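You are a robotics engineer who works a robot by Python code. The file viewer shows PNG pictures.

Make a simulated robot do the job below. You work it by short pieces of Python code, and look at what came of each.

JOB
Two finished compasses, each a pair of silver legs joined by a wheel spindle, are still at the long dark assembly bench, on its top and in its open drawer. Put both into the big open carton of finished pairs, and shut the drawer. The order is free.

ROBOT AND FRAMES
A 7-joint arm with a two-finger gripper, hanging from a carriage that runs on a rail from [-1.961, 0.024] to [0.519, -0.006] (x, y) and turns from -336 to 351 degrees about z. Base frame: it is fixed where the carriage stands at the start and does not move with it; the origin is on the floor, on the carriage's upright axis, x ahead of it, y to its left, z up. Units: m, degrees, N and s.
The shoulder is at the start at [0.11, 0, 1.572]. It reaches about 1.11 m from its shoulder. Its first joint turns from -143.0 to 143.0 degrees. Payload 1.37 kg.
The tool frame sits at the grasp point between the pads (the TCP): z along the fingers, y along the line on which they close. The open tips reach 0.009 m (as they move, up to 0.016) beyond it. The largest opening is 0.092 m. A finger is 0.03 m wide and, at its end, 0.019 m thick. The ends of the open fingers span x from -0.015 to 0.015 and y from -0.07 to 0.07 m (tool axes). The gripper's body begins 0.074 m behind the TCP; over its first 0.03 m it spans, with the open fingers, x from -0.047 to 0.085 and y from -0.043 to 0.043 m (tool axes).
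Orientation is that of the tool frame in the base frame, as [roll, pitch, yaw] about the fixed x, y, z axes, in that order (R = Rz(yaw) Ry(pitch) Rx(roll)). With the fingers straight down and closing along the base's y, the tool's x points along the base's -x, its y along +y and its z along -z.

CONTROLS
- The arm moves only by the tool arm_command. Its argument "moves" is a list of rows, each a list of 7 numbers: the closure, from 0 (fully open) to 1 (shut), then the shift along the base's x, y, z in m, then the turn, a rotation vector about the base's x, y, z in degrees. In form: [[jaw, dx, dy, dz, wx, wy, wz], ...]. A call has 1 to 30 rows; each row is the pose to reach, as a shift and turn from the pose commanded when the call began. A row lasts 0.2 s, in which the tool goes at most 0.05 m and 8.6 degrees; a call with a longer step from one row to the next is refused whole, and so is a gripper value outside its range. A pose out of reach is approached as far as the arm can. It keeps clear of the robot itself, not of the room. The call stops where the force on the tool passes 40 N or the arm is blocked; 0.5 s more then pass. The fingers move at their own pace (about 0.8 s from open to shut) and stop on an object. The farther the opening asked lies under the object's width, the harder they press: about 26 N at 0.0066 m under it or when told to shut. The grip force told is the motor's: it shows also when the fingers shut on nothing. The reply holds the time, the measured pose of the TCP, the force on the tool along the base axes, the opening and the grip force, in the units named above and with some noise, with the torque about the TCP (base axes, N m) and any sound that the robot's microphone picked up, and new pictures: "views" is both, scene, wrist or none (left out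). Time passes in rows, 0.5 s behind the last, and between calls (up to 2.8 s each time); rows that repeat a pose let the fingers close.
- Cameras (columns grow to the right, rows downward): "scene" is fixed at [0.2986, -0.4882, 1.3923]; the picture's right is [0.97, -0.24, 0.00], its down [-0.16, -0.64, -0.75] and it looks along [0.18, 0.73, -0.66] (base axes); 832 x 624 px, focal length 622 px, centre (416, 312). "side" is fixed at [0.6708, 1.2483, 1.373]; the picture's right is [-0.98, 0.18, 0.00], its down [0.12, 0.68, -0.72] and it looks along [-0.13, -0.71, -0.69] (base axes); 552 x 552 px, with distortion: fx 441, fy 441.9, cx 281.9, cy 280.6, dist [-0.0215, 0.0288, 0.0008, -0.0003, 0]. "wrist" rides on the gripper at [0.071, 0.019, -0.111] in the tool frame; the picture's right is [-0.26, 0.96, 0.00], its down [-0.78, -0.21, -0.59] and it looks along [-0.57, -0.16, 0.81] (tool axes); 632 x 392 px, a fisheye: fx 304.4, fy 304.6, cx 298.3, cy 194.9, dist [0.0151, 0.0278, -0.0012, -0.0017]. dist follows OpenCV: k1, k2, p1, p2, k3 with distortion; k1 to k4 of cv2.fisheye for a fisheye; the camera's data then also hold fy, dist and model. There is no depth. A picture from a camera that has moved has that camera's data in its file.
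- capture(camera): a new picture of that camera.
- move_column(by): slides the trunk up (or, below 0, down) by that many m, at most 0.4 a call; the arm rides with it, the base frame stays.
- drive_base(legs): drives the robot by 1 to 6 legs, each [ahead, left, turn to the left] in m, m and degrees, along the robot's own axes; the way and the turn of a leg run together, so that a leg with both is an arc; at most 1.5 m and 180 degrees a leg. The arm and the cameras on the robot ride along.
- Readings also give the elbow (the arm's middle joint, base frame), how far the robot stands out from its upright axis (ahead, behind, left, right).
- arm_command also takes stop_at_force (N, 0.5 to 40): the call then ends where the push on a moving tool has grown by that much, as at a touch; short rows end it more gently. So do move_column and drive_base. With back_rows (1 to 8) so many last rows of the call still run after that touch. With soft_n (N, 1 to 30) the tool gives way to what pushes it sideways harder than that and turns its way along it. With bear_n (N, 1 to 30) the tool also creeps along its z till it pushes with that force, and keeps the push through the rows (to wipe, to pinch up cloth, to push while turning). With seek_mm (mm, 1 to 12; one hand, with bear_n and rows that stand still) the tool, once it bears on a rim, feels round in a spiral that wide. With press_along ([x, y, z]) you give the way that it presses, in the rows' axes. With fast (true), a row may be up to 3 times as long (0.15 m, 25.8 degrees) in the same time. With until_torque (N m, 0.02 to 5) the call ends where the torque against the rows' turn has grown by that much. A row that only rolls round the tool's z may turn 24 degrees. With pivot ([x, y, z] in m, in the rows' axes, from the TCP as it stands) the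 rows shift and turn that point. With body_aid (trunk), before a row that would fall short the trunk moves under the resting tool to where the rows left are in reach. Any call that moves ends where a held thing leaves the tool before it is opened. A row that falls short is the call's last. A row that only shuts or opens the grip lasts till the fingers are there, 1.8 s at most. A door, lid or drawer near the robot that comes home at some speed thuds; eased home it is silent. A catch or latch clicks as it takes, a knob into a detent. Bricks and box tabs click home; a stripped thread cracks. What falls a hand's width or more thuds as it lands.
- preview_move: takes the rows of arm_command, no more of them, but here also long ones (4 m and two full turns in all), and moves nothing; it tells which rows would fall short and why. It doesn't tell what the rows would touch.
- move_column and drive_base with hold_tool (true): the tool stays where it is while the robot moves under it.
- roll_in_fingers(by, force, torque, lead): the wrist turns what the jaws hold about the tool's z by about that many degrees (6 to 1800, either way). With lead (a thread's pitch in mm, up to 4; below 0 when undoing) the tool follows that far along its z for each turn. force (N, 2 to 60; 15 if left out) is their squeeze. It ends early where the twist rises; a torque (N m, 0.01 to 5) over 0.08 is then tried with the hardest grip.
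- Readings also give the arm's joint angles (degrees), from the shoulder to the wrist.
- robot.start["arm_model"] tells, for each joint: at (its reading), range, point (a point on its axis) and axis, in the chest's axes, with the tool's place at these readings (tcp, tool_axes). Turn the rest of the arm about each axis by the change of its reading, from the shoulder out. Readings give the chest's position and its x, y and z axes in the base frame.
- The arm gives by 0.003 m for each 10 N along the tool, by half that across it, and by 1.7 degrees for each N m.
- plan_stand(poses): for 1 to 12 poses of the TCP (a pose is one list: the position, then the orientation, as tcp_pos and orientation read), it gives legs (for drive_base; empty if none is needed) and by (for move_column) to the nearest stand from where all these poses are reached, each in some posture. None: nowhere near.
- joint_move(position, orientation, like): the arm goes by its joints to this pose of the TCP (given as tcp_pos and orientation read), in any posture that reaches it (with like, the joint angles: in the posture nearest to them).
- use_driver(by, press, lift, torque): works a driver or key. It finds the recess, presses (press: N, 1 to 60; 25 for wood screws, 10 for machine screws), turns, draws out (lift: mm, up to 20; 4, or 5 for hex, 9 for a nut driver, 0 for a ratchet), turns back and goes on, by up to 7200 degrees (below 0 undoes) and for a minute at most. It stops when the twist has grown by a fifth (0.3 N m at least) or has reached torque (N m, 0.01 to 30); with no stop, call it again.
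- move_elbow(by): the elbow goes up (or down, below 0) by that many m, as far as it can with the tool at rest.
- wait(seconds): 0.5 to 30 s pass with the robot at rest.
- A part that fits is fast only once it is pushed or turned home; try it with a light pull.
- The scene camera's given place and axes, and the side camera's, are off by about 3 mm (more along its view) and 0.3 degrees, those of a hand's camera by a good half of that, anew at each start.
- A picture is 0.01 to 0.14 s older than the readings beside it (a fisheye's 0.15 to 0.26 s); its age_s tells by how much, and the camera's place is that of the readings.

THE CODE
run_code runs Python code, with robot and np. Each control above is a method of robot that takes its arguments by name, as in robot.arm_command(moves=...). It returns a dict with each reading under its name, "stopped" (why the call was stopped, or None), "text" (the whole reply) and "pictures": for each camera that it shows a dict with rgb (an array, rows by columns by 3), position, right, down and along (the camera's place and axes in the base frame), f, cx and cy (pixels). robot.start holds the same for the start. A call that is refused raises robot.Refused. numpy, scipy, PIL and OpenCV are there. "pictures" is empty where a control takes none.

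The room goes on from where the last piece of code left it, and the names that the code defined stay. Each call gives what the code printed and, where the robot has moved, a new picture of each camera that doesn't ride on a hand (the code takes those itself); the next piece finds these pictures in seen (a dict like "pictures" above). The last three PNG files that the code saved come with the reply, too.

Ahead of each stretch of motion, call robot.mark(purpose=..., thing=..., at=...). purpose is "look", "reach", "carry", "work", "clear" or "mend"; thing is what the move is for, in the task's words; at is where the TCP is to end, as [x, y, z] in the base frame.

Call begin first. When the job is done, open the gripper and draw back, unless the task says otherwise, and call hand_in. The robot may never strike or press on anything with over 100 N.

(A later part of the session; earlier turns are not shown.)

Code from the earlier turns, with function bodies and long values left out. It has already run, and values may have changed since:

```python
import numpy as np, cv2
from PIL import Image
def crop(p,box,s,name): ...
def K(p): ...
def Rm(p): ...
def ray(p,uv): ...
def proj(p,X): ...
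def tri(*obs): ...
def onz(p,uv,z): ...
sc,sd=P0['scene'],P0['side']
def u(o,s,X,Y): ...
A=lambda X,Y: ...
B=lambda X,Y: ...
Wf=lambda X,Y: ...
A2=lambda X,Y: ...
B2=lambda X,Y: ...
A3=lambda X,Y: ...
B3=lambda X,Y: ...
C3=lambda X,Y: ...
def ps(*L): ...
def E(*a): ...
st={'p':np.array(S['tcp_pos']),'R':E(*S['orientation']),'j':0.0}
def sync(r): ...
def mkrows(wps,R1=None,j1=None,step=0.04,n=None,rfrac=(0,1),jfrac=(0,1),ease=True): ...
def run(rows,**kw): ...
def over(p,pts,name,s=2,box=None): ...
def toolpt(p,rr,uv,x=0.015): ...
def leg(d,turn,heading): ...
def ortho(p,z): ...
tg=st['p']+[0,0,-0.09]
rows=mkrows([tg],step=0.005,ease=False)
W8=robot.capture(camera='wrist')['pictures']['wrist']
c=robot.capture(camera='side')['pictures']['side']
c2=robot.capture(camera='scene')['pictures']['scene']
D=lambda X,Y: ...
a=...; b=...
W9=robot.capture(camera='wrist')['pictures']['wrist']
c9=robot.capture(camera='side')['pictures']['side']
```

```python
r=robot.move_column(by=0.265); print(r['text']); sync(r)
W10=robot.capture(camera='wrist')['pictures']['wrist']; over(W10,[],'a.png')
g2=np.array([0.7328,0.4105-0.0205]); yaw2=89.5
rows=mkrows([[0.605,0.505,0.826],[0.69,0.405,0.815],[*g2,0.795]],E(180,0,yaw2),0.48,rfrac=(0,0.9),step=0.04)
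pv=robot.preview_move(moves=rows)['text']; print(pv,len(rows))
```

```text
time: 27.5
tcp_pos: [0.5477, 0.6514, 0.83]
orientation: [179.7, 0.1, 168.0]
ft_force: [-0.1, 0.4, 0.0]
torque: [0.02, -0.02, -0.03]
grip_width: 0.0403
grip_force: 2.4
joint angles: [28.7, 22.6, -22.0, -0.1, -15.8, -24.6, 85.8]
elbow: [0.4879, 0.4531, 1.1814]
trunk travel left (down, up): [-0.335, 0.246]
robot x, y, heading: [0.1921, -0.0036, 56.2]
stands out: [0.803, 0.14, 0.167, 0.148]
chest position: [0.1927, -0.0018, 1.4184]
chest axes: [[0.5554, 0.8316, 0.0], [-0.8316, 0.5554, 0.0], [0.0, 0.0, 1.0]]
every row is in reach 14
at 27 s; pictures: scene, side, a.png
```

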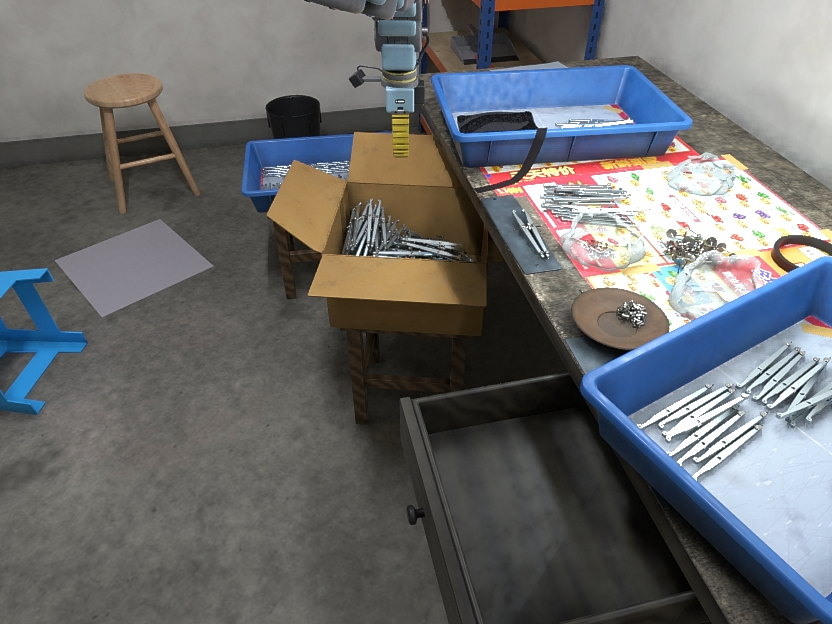

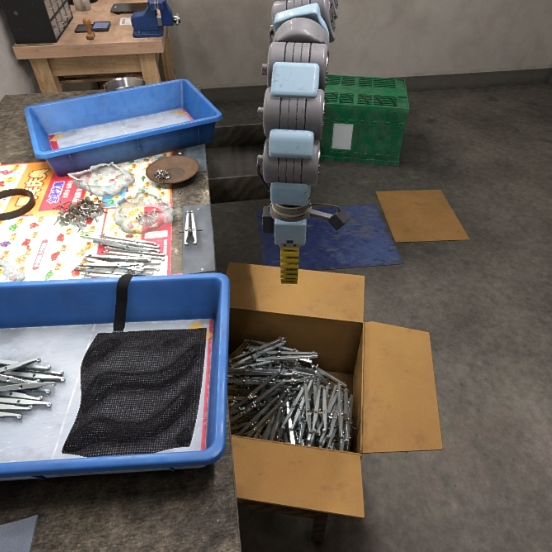

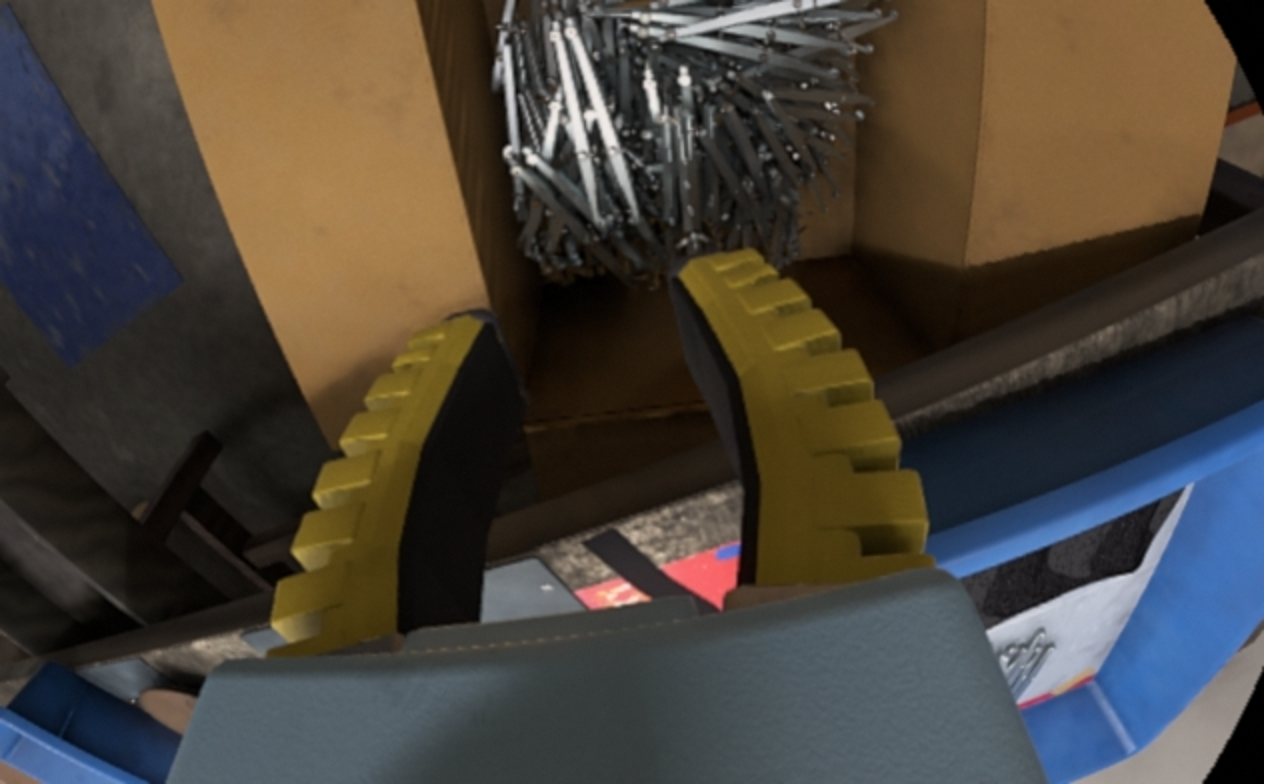

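```python
S10=dict(seen)
robot.mark(purpose='reach',thing='compass on the bench top',at=[float(g2[0]),float(g2[1]),0.76])
r=run(rows)
pts2=[[0.7236,0.4624,0.7563],[0.7428,0.4614,0.7562],[0.7338,0.409,0.7534],[0.7266,0.3306,0.7502],[0.7372,0.3303,0.7499],[0.7059,0.4114,0.7494],[0.7593,0.4104,0.7501],[*g2,0.75]]
W11=robot.capture(camera='wrist')['pictures']['wrist']; over(W11,pts2,'w.png')
```

```text
time: 31.3
tcp_pos: [0.7308, 0.3948, 0.7934]
orientation: [-180.0, -0.1, 89.6]
ft_force: [0.4, -0.3, -0.2]
torque: [-0.02, 0.01, -0.02]
grip_width: 0.0478
grip_force: 2.0
joint angles: [58.4, 29.3, -24.6, -11.9, -2.4, -13.7, 139.3]
elbow: [0.6461, 0.2918, 1.2308]
joints allow a turn about the tool's z of: [40.0, -310.0]
trunk travel left (down, up): [-0.335, 0.246]
robot x, y, heading: [0.1921, -0.0036, 56.2]
stands out: [0.724, 0.14, 0.11, 0.278]
chest position: [0.192, -0.0026, 1.4178]
chest axes: [[0.5554, 0.8316, 0.0001], [-0.8316, 0.5554, 0.0001], [0.0, -0.0001, 1.0]]
cmd [0.7328 0.39   0.795 ] [180.    0.   89.5]
at 31 s; pictures: scene, side, w.png
```

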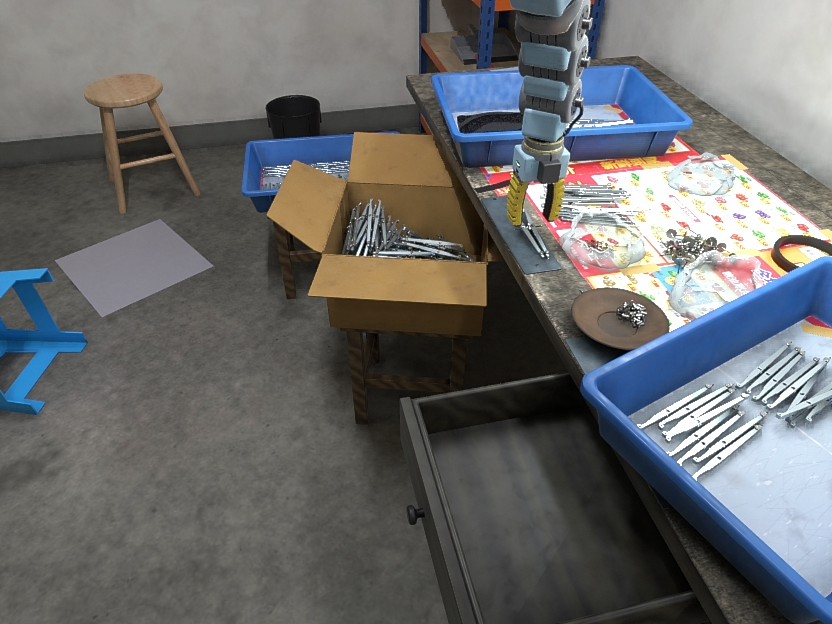

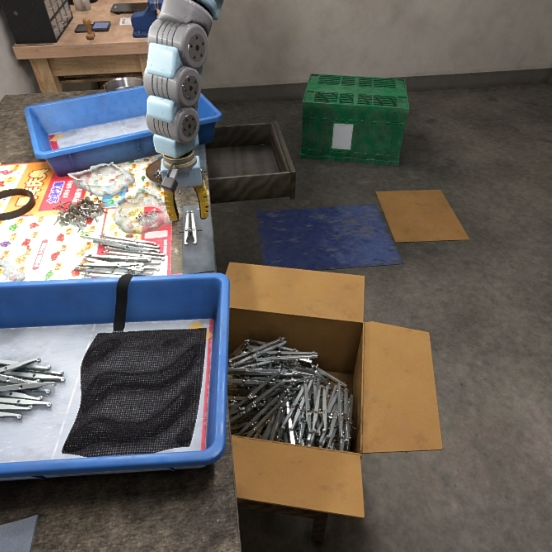

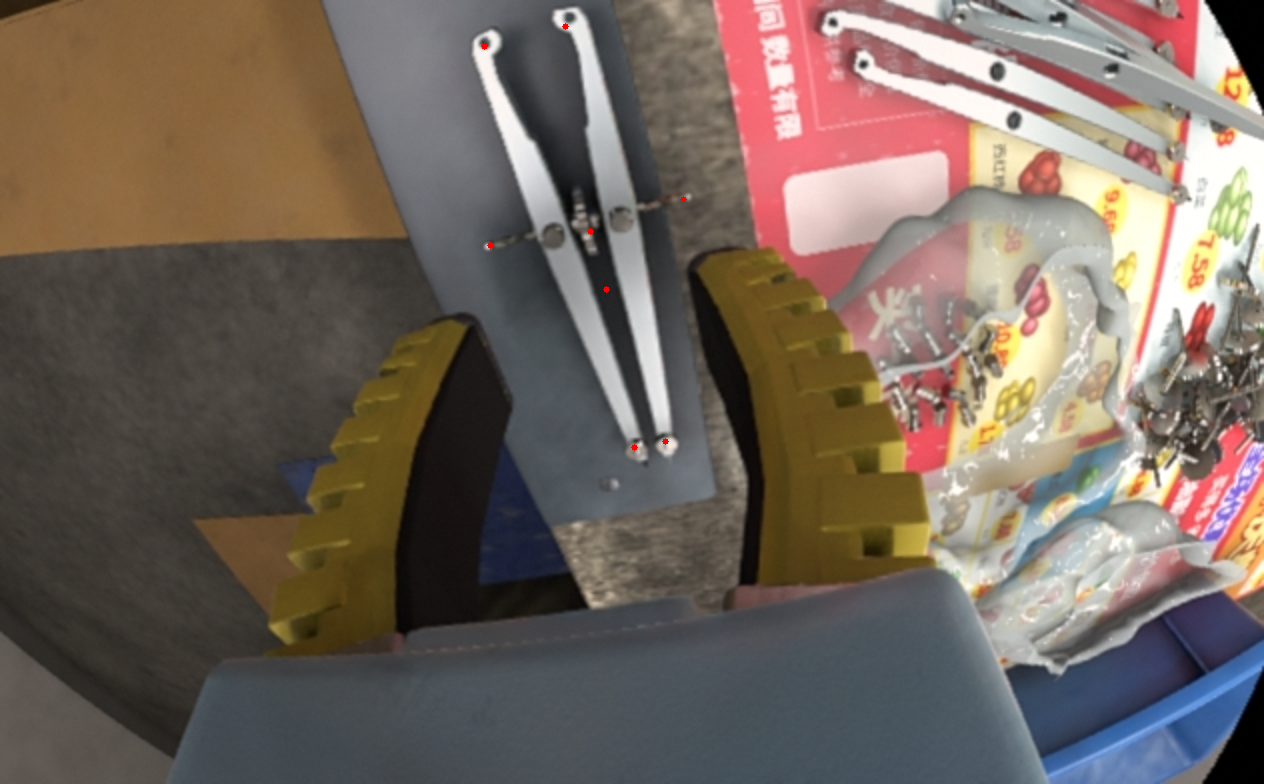

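```python
tg=st['p']+[0.0013,-0.004,0]; tg[2]=0.7608
rows=mkrows([[tg[0],tg[1],0.778],tg],step=0.01)
r=run(rows,stop_at_force=4)
W12=robot.capture(camera='wrist')['pictures']['wrist']; over(W12,pts2,'w.png')
c=robot.capture(camera='scene')['pictures']['scene']; over(c,[],'a.png',8,(470,180,590,290))
```

```text
time: 33.2
tcp_pos: [0.7341, 0.3866, 0.7602]
orientation: [-180.0, -0.1, 89.6]
ft_force: [0.8, 0.0, -0.8]
torque: [-0.06, 0.01, 0.01]
grip_width: 0.0478
grip_force: 2.2
joint angles: [55.2, 27.3, -20.7, -10.9, -8.0, -13.6, 138.6]
elbow: [0.6463, 0.2862, 1.201]
joints allow a turn about the tool's z of: [60.0, -310.0]
trunk travel left (down, up): [-0.335, 0.246]
robot x, y, heading: [0.1921, -0.0036, 56.2]
stands out: [0.72, 0.14, 0.11, 0.284]
chest position: [0.192, -0.0026, 1.4178]
chest axes: [[0.5554, 0.8316, 0.0001], [-0.8316, 0.5554, 0.0], [-0.0001, 0.0, 1.0]]
cmd [0.7341 0.386  0.7608] [180.    0.   89.5]
at 33 s; pictures: scene, side, w.png, a.png
```

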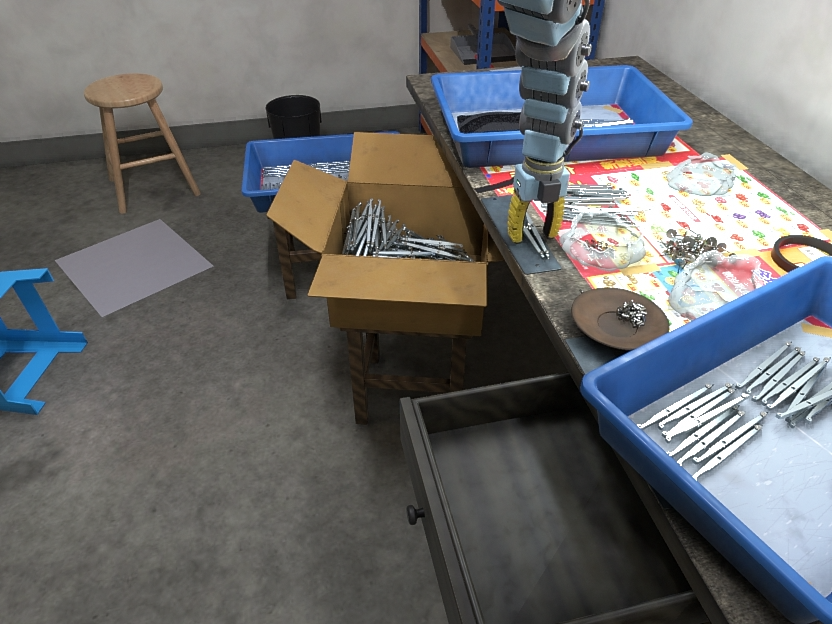

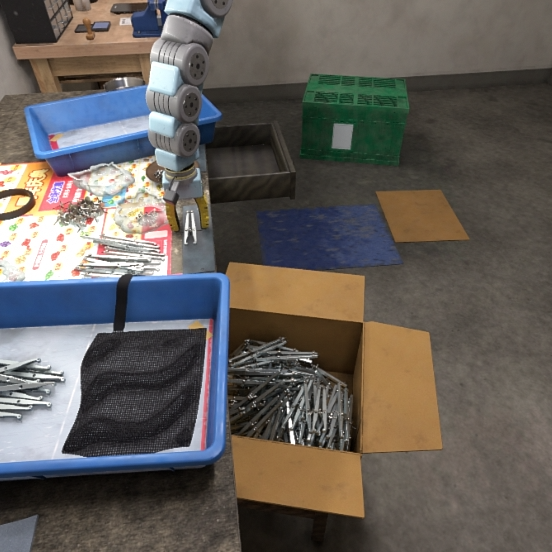

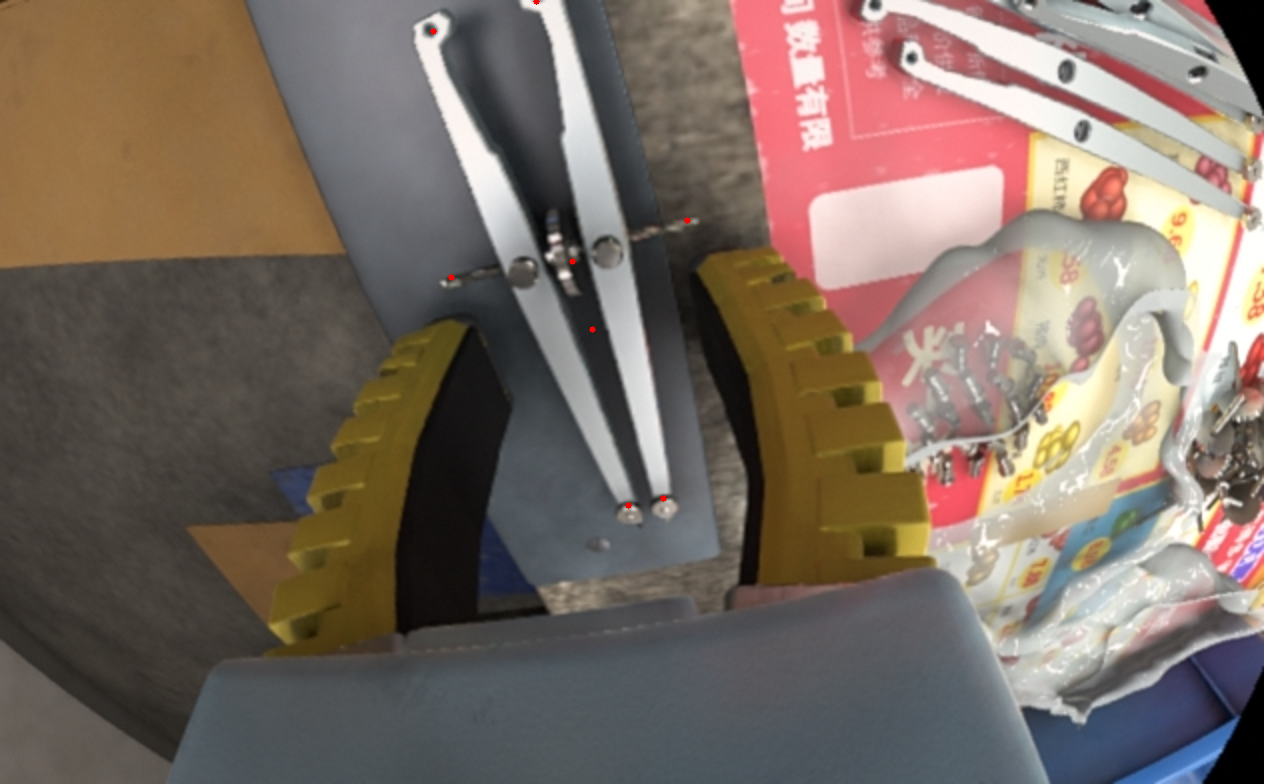

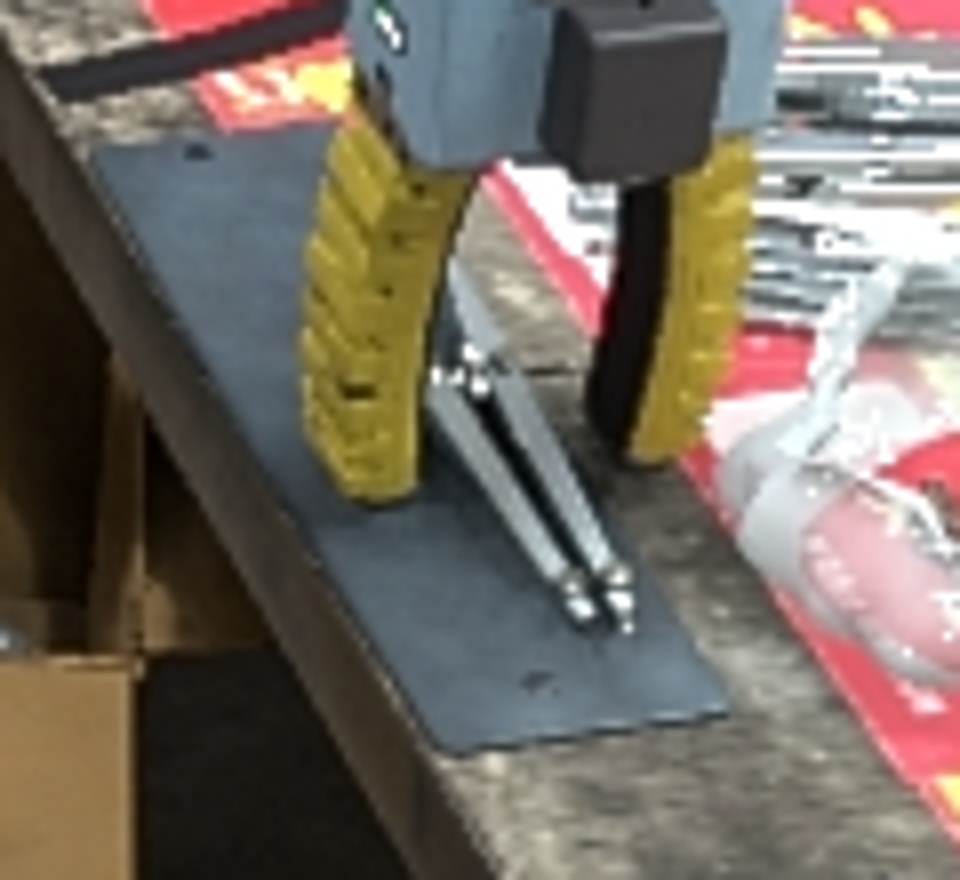

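```python
print([tri((W11,Wf(*a)),(W12,Wf(*b)),(sc,A(*c_)),(sd,B(*d))) for a,b,c_,d in [((486,246),(443,283),(355,397),(508,486)),((689,198),(697,220),(575,366),(230,511))]])
r=run([[0.6,-0.001,0.002,-0.001,0,0,0],[0.87,-0.001,0.002,-0.001,0,0,0]])
W13=robot.capture(camera='wrist')['pictures']['wrist']; over(W13,pts2,'w.png')
c=robot.capture(camera='scene')['pictures']['scene']; over(c,[],'a.png',8,(470,180,590,290))
```

```text
[(array([0.7051, 0.4114, 0.7499]), [0.0005, 0.0013, 0.0005, 0.0014]), (array([0.7603, 0.4104, 0.7501]), [0.0006, 0.0011, 0.001, 0.0008])]
time: 33.9
tcp_pos: [0.733, 0.3885, 0.76]
orientation: [-180.0, -0.1, 89.6]
ft_force: [-1.2, -1.7, 1.9]
torque: [-0.01, -0.03, 0.02]
grip_width: 0.0194
grip_force: 18.3
joint angles: [54.9, 27.2, -20.5, -10.8, -8.3, -13.6, 138.8]
elbow: [0.6472, 0.2908, 1.1971]
joints allow a turn about the tool's z of: [60.0, -310.0]
trunk travel left (down, up): [-0.335, 0.246]
robot x, y, heading: [0.1921, -0.0036, 56.2]
stands out: [0.721, 0.14, 0.11, 0.283]
chest position: [0.192, -0.0028, 1.4178]
chest axes: [[0.5555, 0.8315, -0.0001], [-0.8315, 0.5555, -0.0001], [0.0, 0.0001, 1.0]]
cmd [0.7331 0.388  0.7598] [180.    0.   89.5]
at 34 s; pictures: scene, side, w.png, a.png
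```

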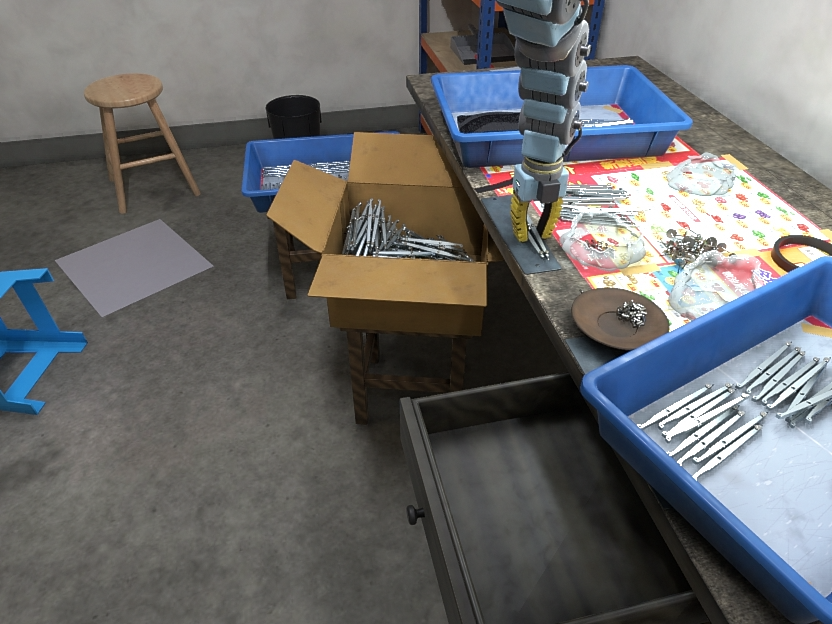

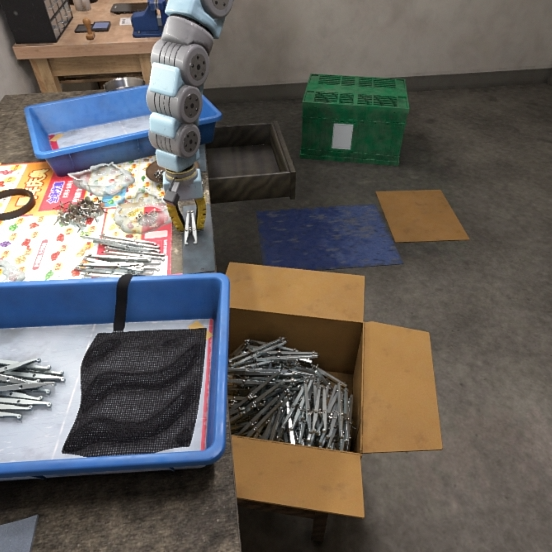

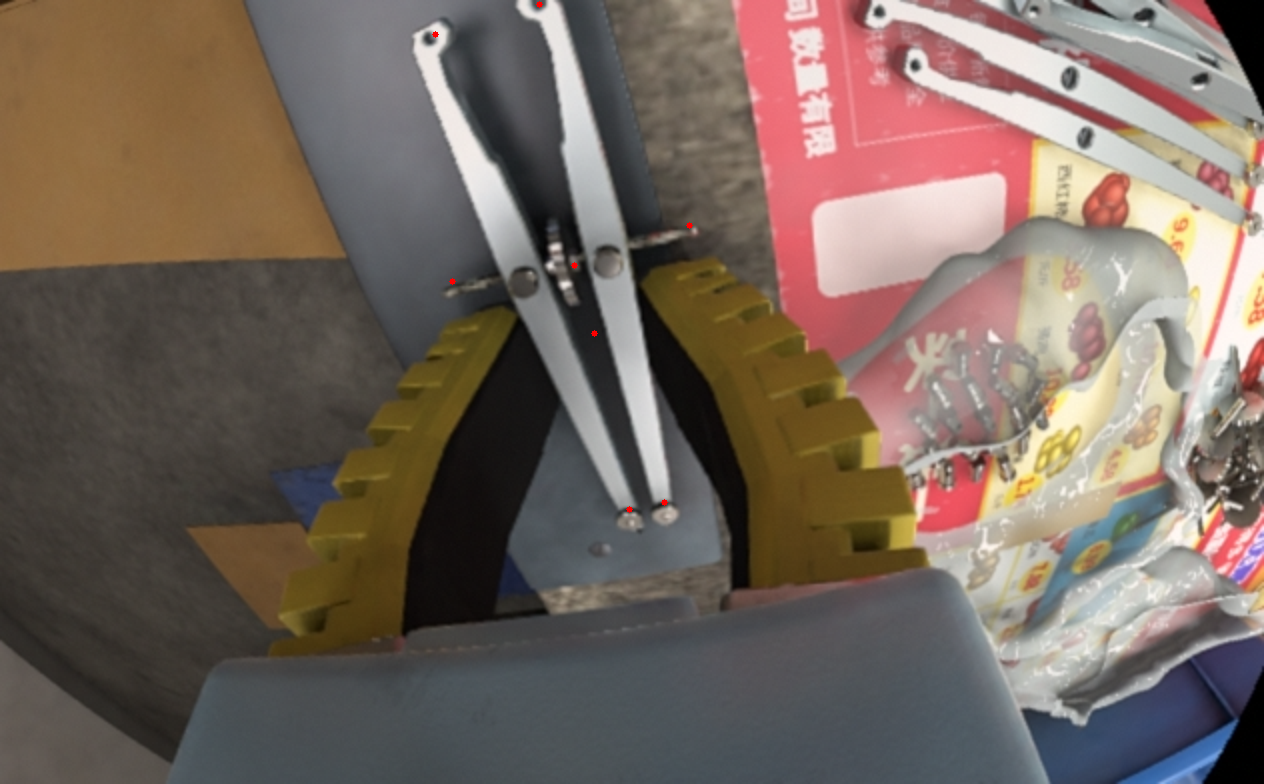

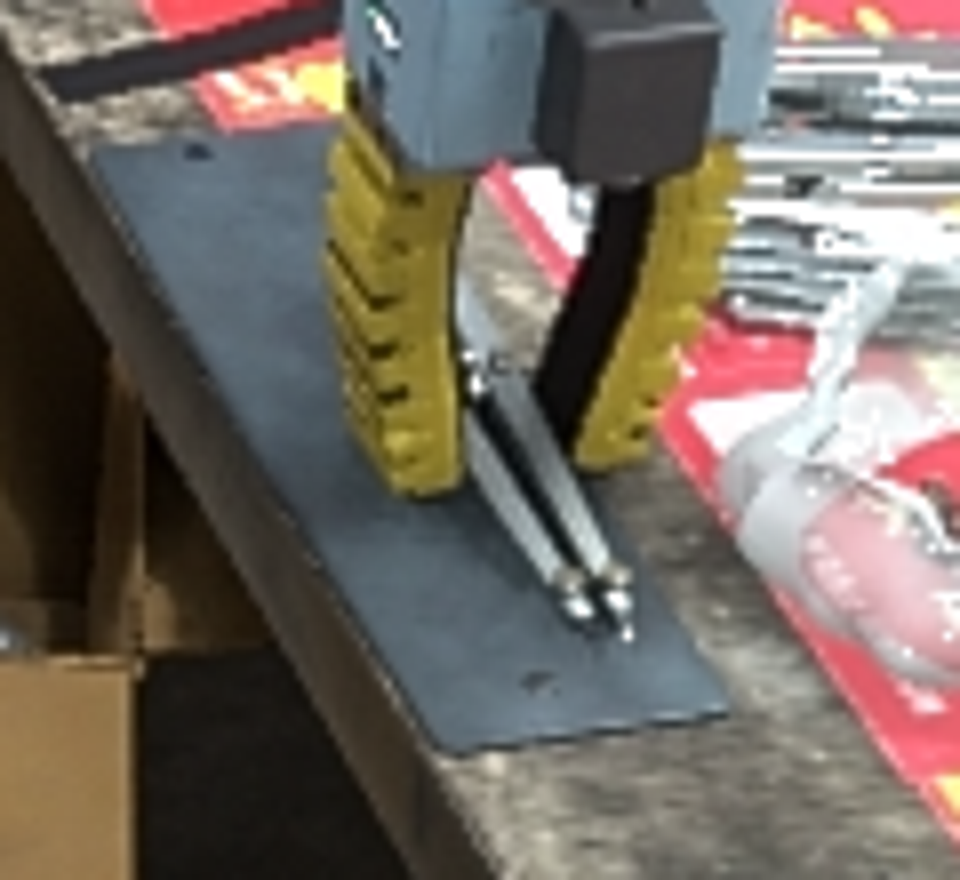

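```python
def avg(cam,n=6):
    ps_=[robot.capture(camera=cam)['pictures'][cam] for _ in range(n)]
    p=dict(ps_[0]); p['rgb']=np.mean([q['rgb'].astype(float) for q in ps_],0).astype(np.uint8); return p
sdA=avg('side'); scA=avg('scene')
def gam(p,g=0.7):
    q=dict(p); q['rgb']=(255*(p['rgb']/255.)**g).astype(np.uint8); return q
xs=np.arange(0.40,0.72,0.0005); ys=np.arange(0.56,0.86,0.0005); XX,YY=np.meshgrid(xs,ys)
def grid(im):
    im=np.ascontiguousarray(im.astype(np.uint8))
    for x in np.arange(0.45,0.71,0.05):
        for y in np.arange(0.6,0.86,0.05):
            cv2.circle(im,(int((x-xs[0])/0.0005),len(ys)-int((y-ys[0])/0.0005)),2,(255,0,0),-1)
    return im
ims=[grid(ortho(gam(p),0.55)[::-1]) for p in (W9,W10,sdA,scA)]
Image.fromarray(np.vstack([np.hstack(ims[:2]),np.hstack(ims[2:])])).save('a.png')
```

```text
at 34 s; pictures: a.png
```

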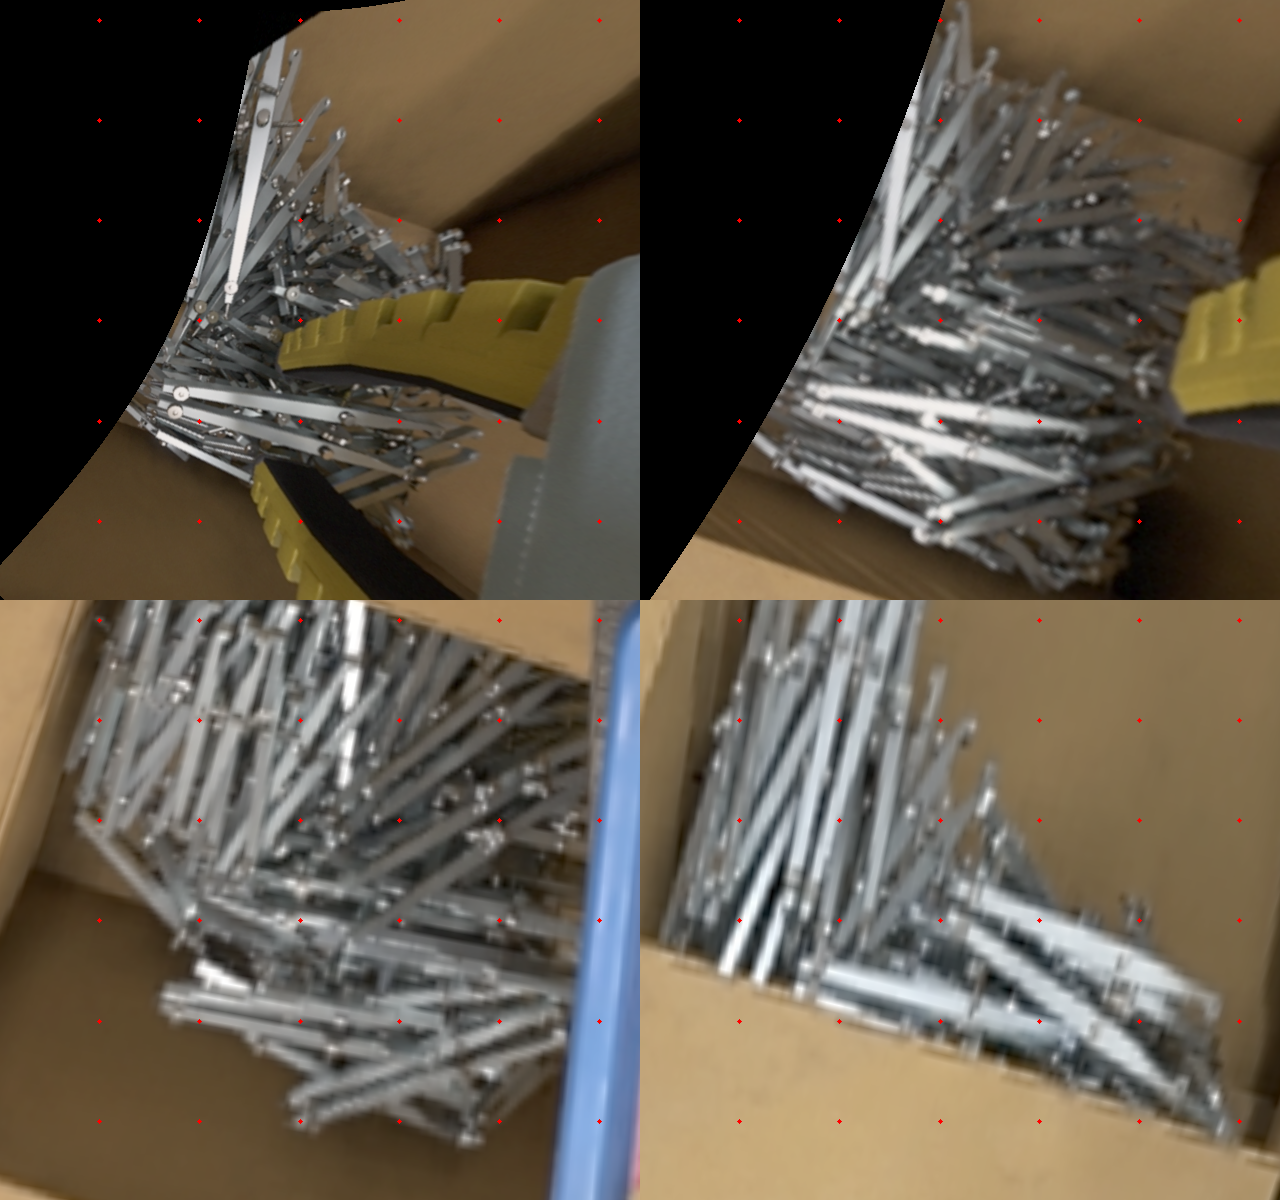

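```python
rows=mkrows([[0.731,0.389,0.795],[0.68,0.41,0.835],[0.59,0.52,0.86],[0.553,0.688,0.875]],E(180,0,166),0.89,rfrac=(0.1,0.95),step=0.038)
pv=robot.preview_move(moves=rows)['text']; print(pv,len(rows))
l=list(rows[-1]); l[3]-=0.03; print(robot.preview_move(moves=rows+[l])['text'])
assert pv.startswith('every')
robot.mark(purpose='carry',thing='compass from the bench top to the carton',at=[0.553,0.688,0.574])
r=run(rows)
W14=robot.capture(camera='wrist')['pictures']['wrist']; over(W14,[[0.553,0.688,0.55]],'w.png')
```

```text
every row is in reach 15
every row is in reach
time: 37.7
tcp_pos: [0.5522, 0.6877, 0.8754]
orientation: [-179.8, -0.2, 165.9]
ft_force: [0.2, 0.1, 0.3]
torque: [0.0, -0.04, 0.01]
grip_width: 0.017
grip_force: 20.8
joint angles: [16.4, 25.3, -15.5, -0.2, -7.3, -25.7, 85.7]
elbow: [0.487, 0.4901, 1.2234]
joints allow a turn about the tool's z of: [90.0, -250.0]
trunk travel left (down, up): [-0.335, 0.246]
robot x, y, heading: [0.1921, -0.0036, 56.2]
stands out: [0.837, 0.14, 0.183, 0.113]
chest position: [0.1919, -0.0027, 1.4179]
chest axes: [[0.5554, 0.8316, -0.0001], [-0.8316, 0.5554, 0.0], [0.0, 0.0001, 1.0]]
cmd [0.553 0.688 0.875] [180.   0. 166.]
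at 38 s; pictures: scene, side, w.png
```

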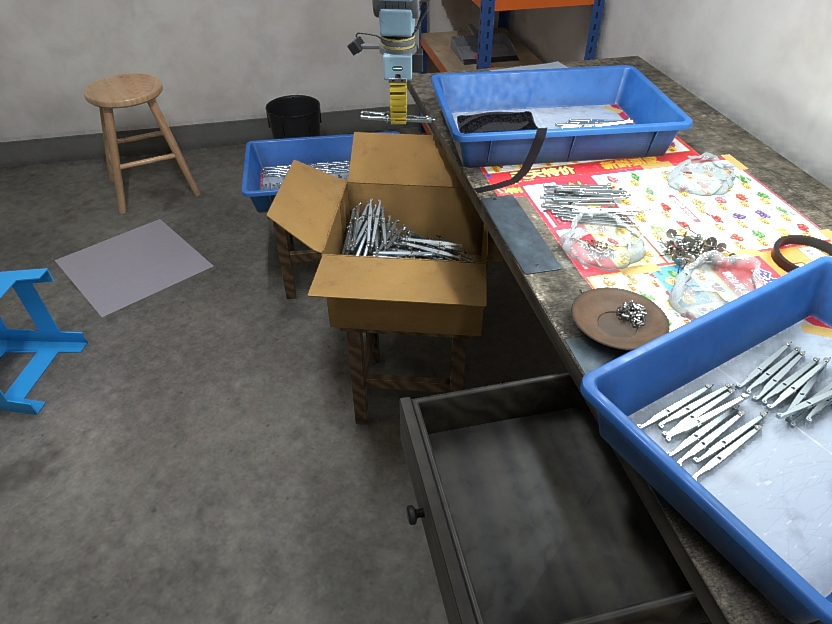

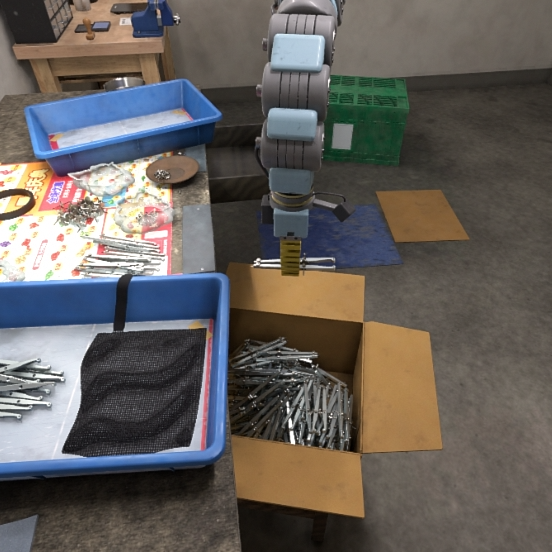

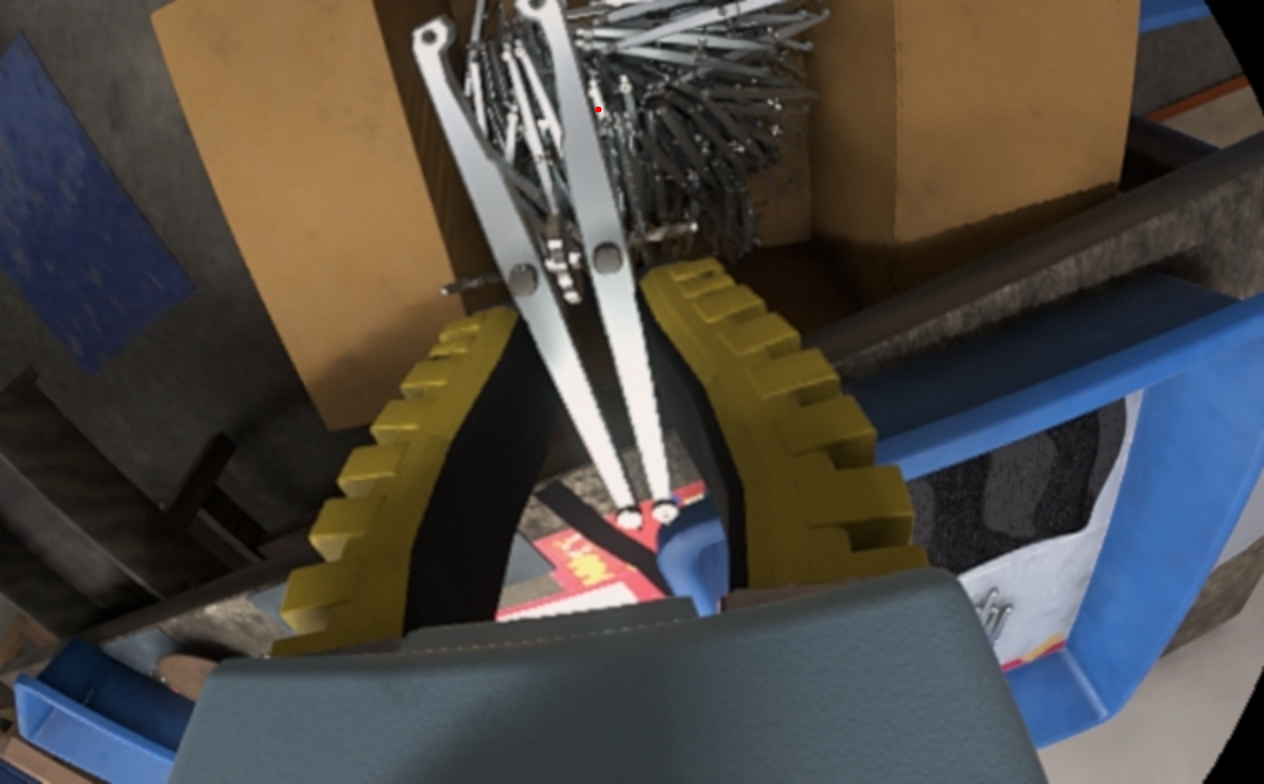

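```python
sdB=avg('side',3)
r=robot.move_column(by=-0.288); print(r['text']); sync(r)
W15=robot.capture(camera='wrist')['pictures']['wrist']; over(W15,[[0.553,0.688,0.55]],'w.png')
ims=[grid(ortho(gam(p),0.55)[::-1]) for p in (W9,W15)]
Image.fromarray(np.hstack(ims)).save('a.png')
```

```text
time: 42.2
tcp_pos: [0.5506, 0.688, 0.5883]
orientation: [-179.8, -0.2, 165.9]
ft_force: [0.2, -0.5, 0.0]
torque: [0.0, -0.03, 0.01]
grip_width: 0.017
grip_force: 21.1
joint angles: [16.5, 25.0, -15.5, 0.2, -7.6, -26.0, 85.6]
elbow: [0.4859, 0.4898, 0.9313]
trunk travel left (down, up): [-0.047, 0.534]
robot x, y, heading: [0.1921, -0.0036, 56.2]
stands out: [0.838, 0.14, 0.184, 0.113]
chest position: [0.1916, -0.004, 1.1292]
chest axes: [[0.5554, 0.8316, -0.0002], [-0.8316, 0.5554, 0.0], [0.0001, 0.0001, 1.0]]
at 42 s; pictures: scene, side, w.png, a.png
```

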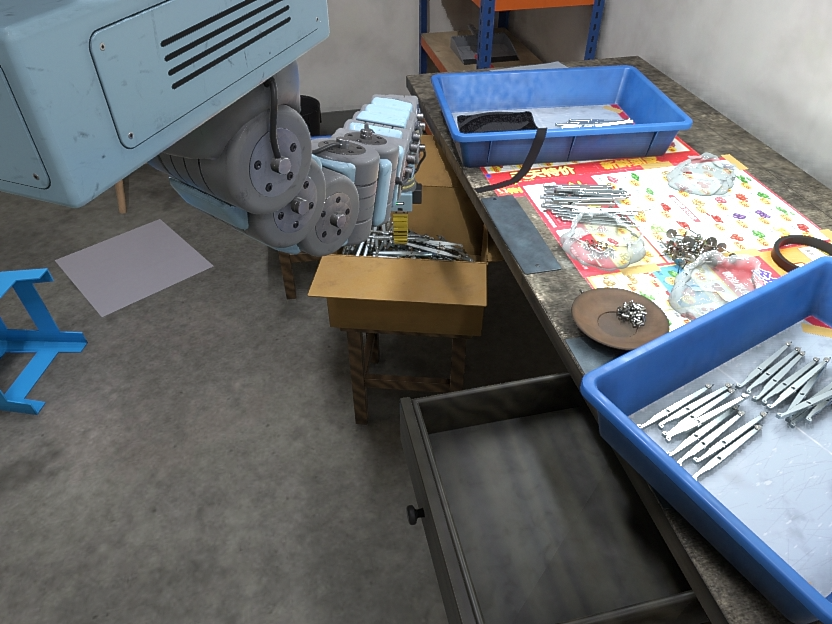

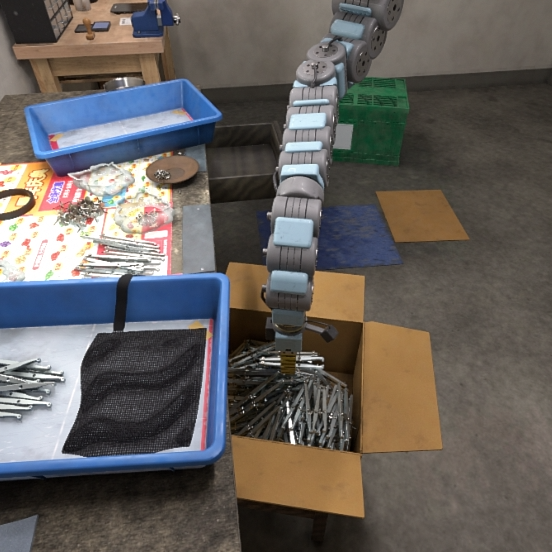

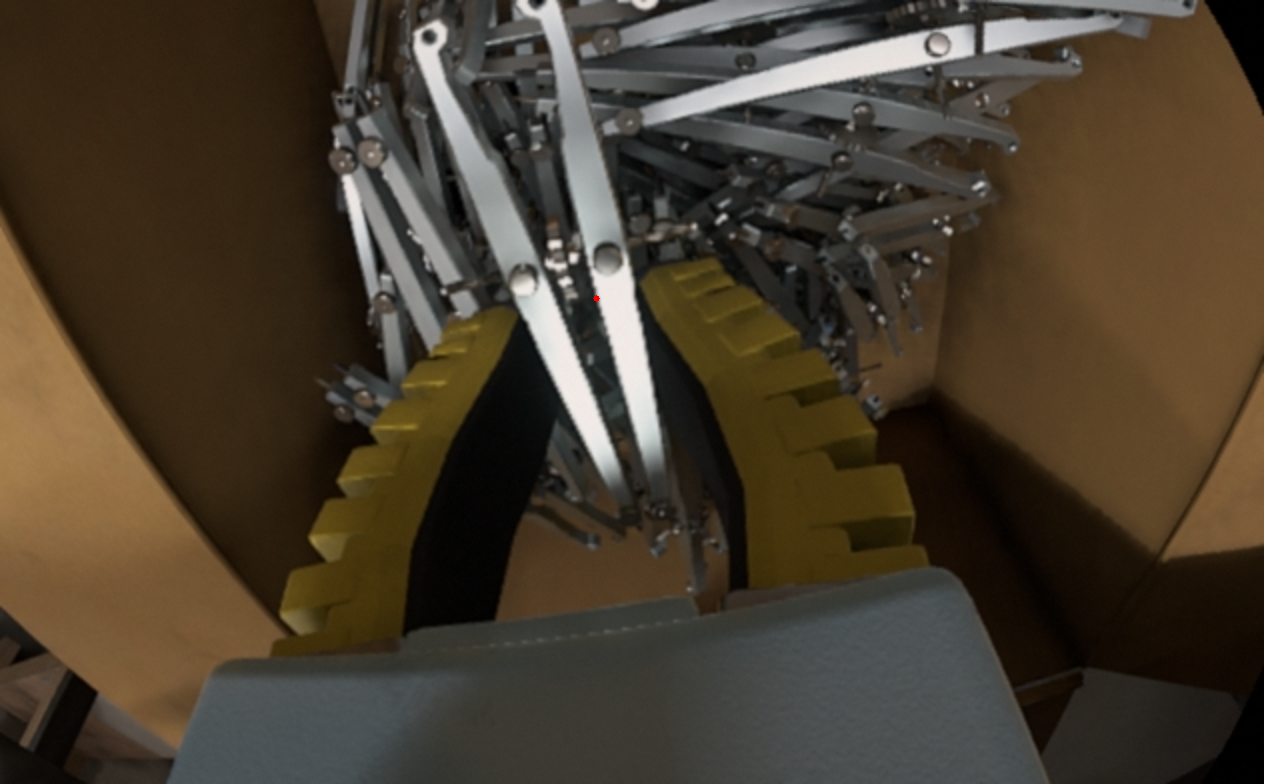

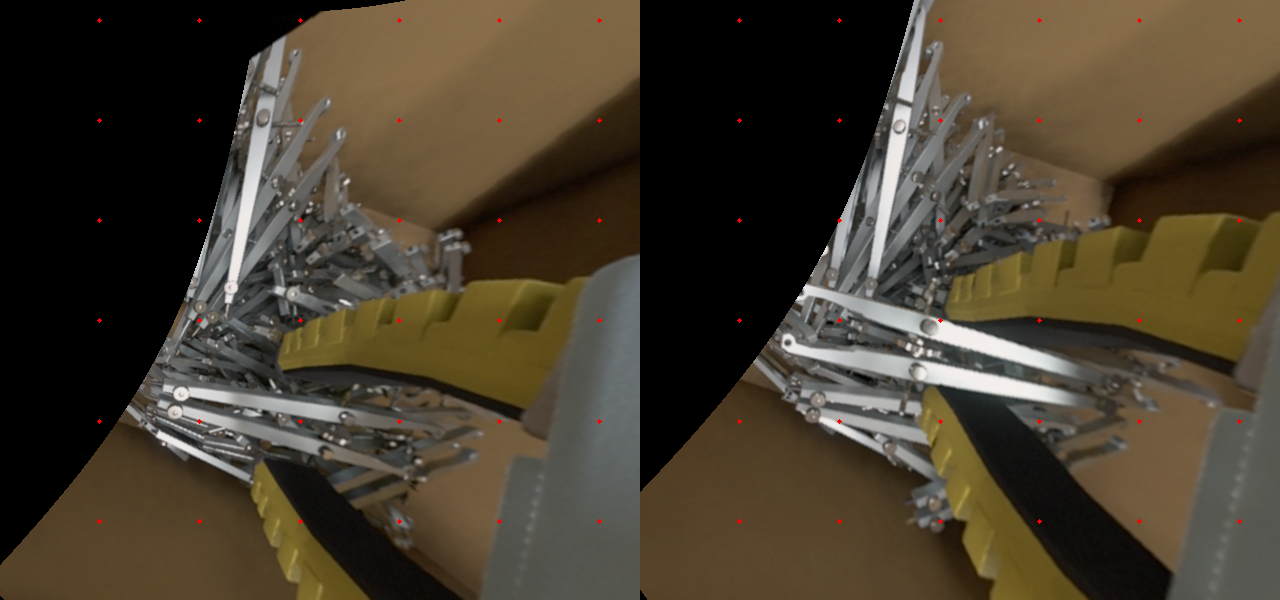

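```python
for a,b in [((807,98),(628,121)),((737,46),(573,72)),((472,107),(343,161)),((519,98),(372,151)),((1129,52),(937,43)),((785,6),(606,41)),((837,230),(640,222))]:
    print(tri((W9,Wf(*a)),(W15,Wf(*b))))
for a,b in [((837,230),(684,76)),((740,232),(650,78))]:
    print(tri((W9,Wf(*a)),(W10,Wf(*b))))
```

```text
(array([0.5165, 0.7173, 0.5437]), [0.0004, 0.0004])
(array([0.5014, 0.7101, 0.5297]), [0.0015, 0.0015])
(array([0.4864, 0.6557, 0.5575]), [0.0002, 0.0002])
(array([0.4889, 0.6651, 0.5614]), [0.0004, 0.0004])
(array([0.5267, 0.7916, 0.5594]), [0.0003, 0.0003])
(array([0.4971, 0.722 , 0.5365]), [0.0005, 0.0005])
(array([0.5349, 0.7093, 0.5675]), [0.0019, 0.0019])
(array([0.5474, 0.7133, 0.5475]), [0.0002, 0.0002])
(array([0.5401, 0.6929, 0.5436]), [0.001, 0.001])
at 42 s; pictures: none, as the robot has not moved
```

```python
tg=st['p']+[0.002,0.003,0]; tg[2]=0.5705
r=run(mkrows([tg],step=0.005,ease=False),stop_at_force=2.0)
robot.mark(purpose='clear',thing='compass in the carton',at=[0.553,0.691,0.85])
r=run([[0.74,0,0,0,0,0,0],[0.6,0,0,0.001,0,0,0]])
W16=robot.capture(camera='wrist')['pictures']['wrist']; over(W16,[],'w.png')
c9=robot.capture(camera='side')['pictures']['side']; over(c9,[],'a.png',5,(210,280,400,470))
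```

```text
time: 43.3
tcp_pos: [0.5545, 0.6921, 0.5696]
orientation: [-179.8, -0.2, 165.8]
ft_force: [0.4, -0.6, 0.5]
torque: [0.03, -0.05, 0.05]
grip_width: 0.0178
grip_force: 21.6
joint angles: [9.1, 24.3, -10.6, 0.8, -6.0, -25.9, 82.9]
elbow: [0.4801, 0.4984, 0.9135]
joints allow a turn about the tool's z of: [100.0, -250.0]
trunk travel left (down, up): [-0.047, 0.534]
robot x, y, heading: [0.1921, -0.0036, 56.2]
stands out: [0.84, 0.14, 0.184, 0.1]
chest position: [0.1917, -0.0037, 1.1292]
chest axes: [[0.5556, 0.8315, 0.0001], [-0.8315, 0.5556, 0.0002], [0.0001, -0.0001, 1.0]]
cmd [0.5526 0.691  0.5705] [-179.8   -0.2  165.9]
time: 44.7
tcp_pos: [0.5532, 0.6932, 0.5703]
orientation: [-179.9, -0.2, 165.9]
ft_force: [-1.6, -0.5, 0.7]
torque: [0.02, 0.02, 0.02]
grip_width: 0.038
grip_force: 2.8
joint angles: [8.2, 24.3, -10.1, 0.9, -5.8, -25.9, 82.7]
elbow: [0.4772, 0.4992, 0.9137]
joints allow a turn about the tool's z of: [100.0, -250.0]
trunk travel left (down, up): [-0.047, 0.534]
robot x, y, heading: [0.1921, -0.0036, 56.2]
stands out: [0.84, 0.14, 0.185, 0.1]
chest position: [0.1919, -0.004, 1.1292]
chest axes: [[0.5554, 0.8316, 0.0], [-0.8316, 0.5554, -0.0001], [-0.0001, 0.0001, 1.0]]
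cmd [0.5526 0.691  0.5715] [-179.8   -0.2  165.9]
at 45 s; pictures: scene, side, w.png, a.png
```

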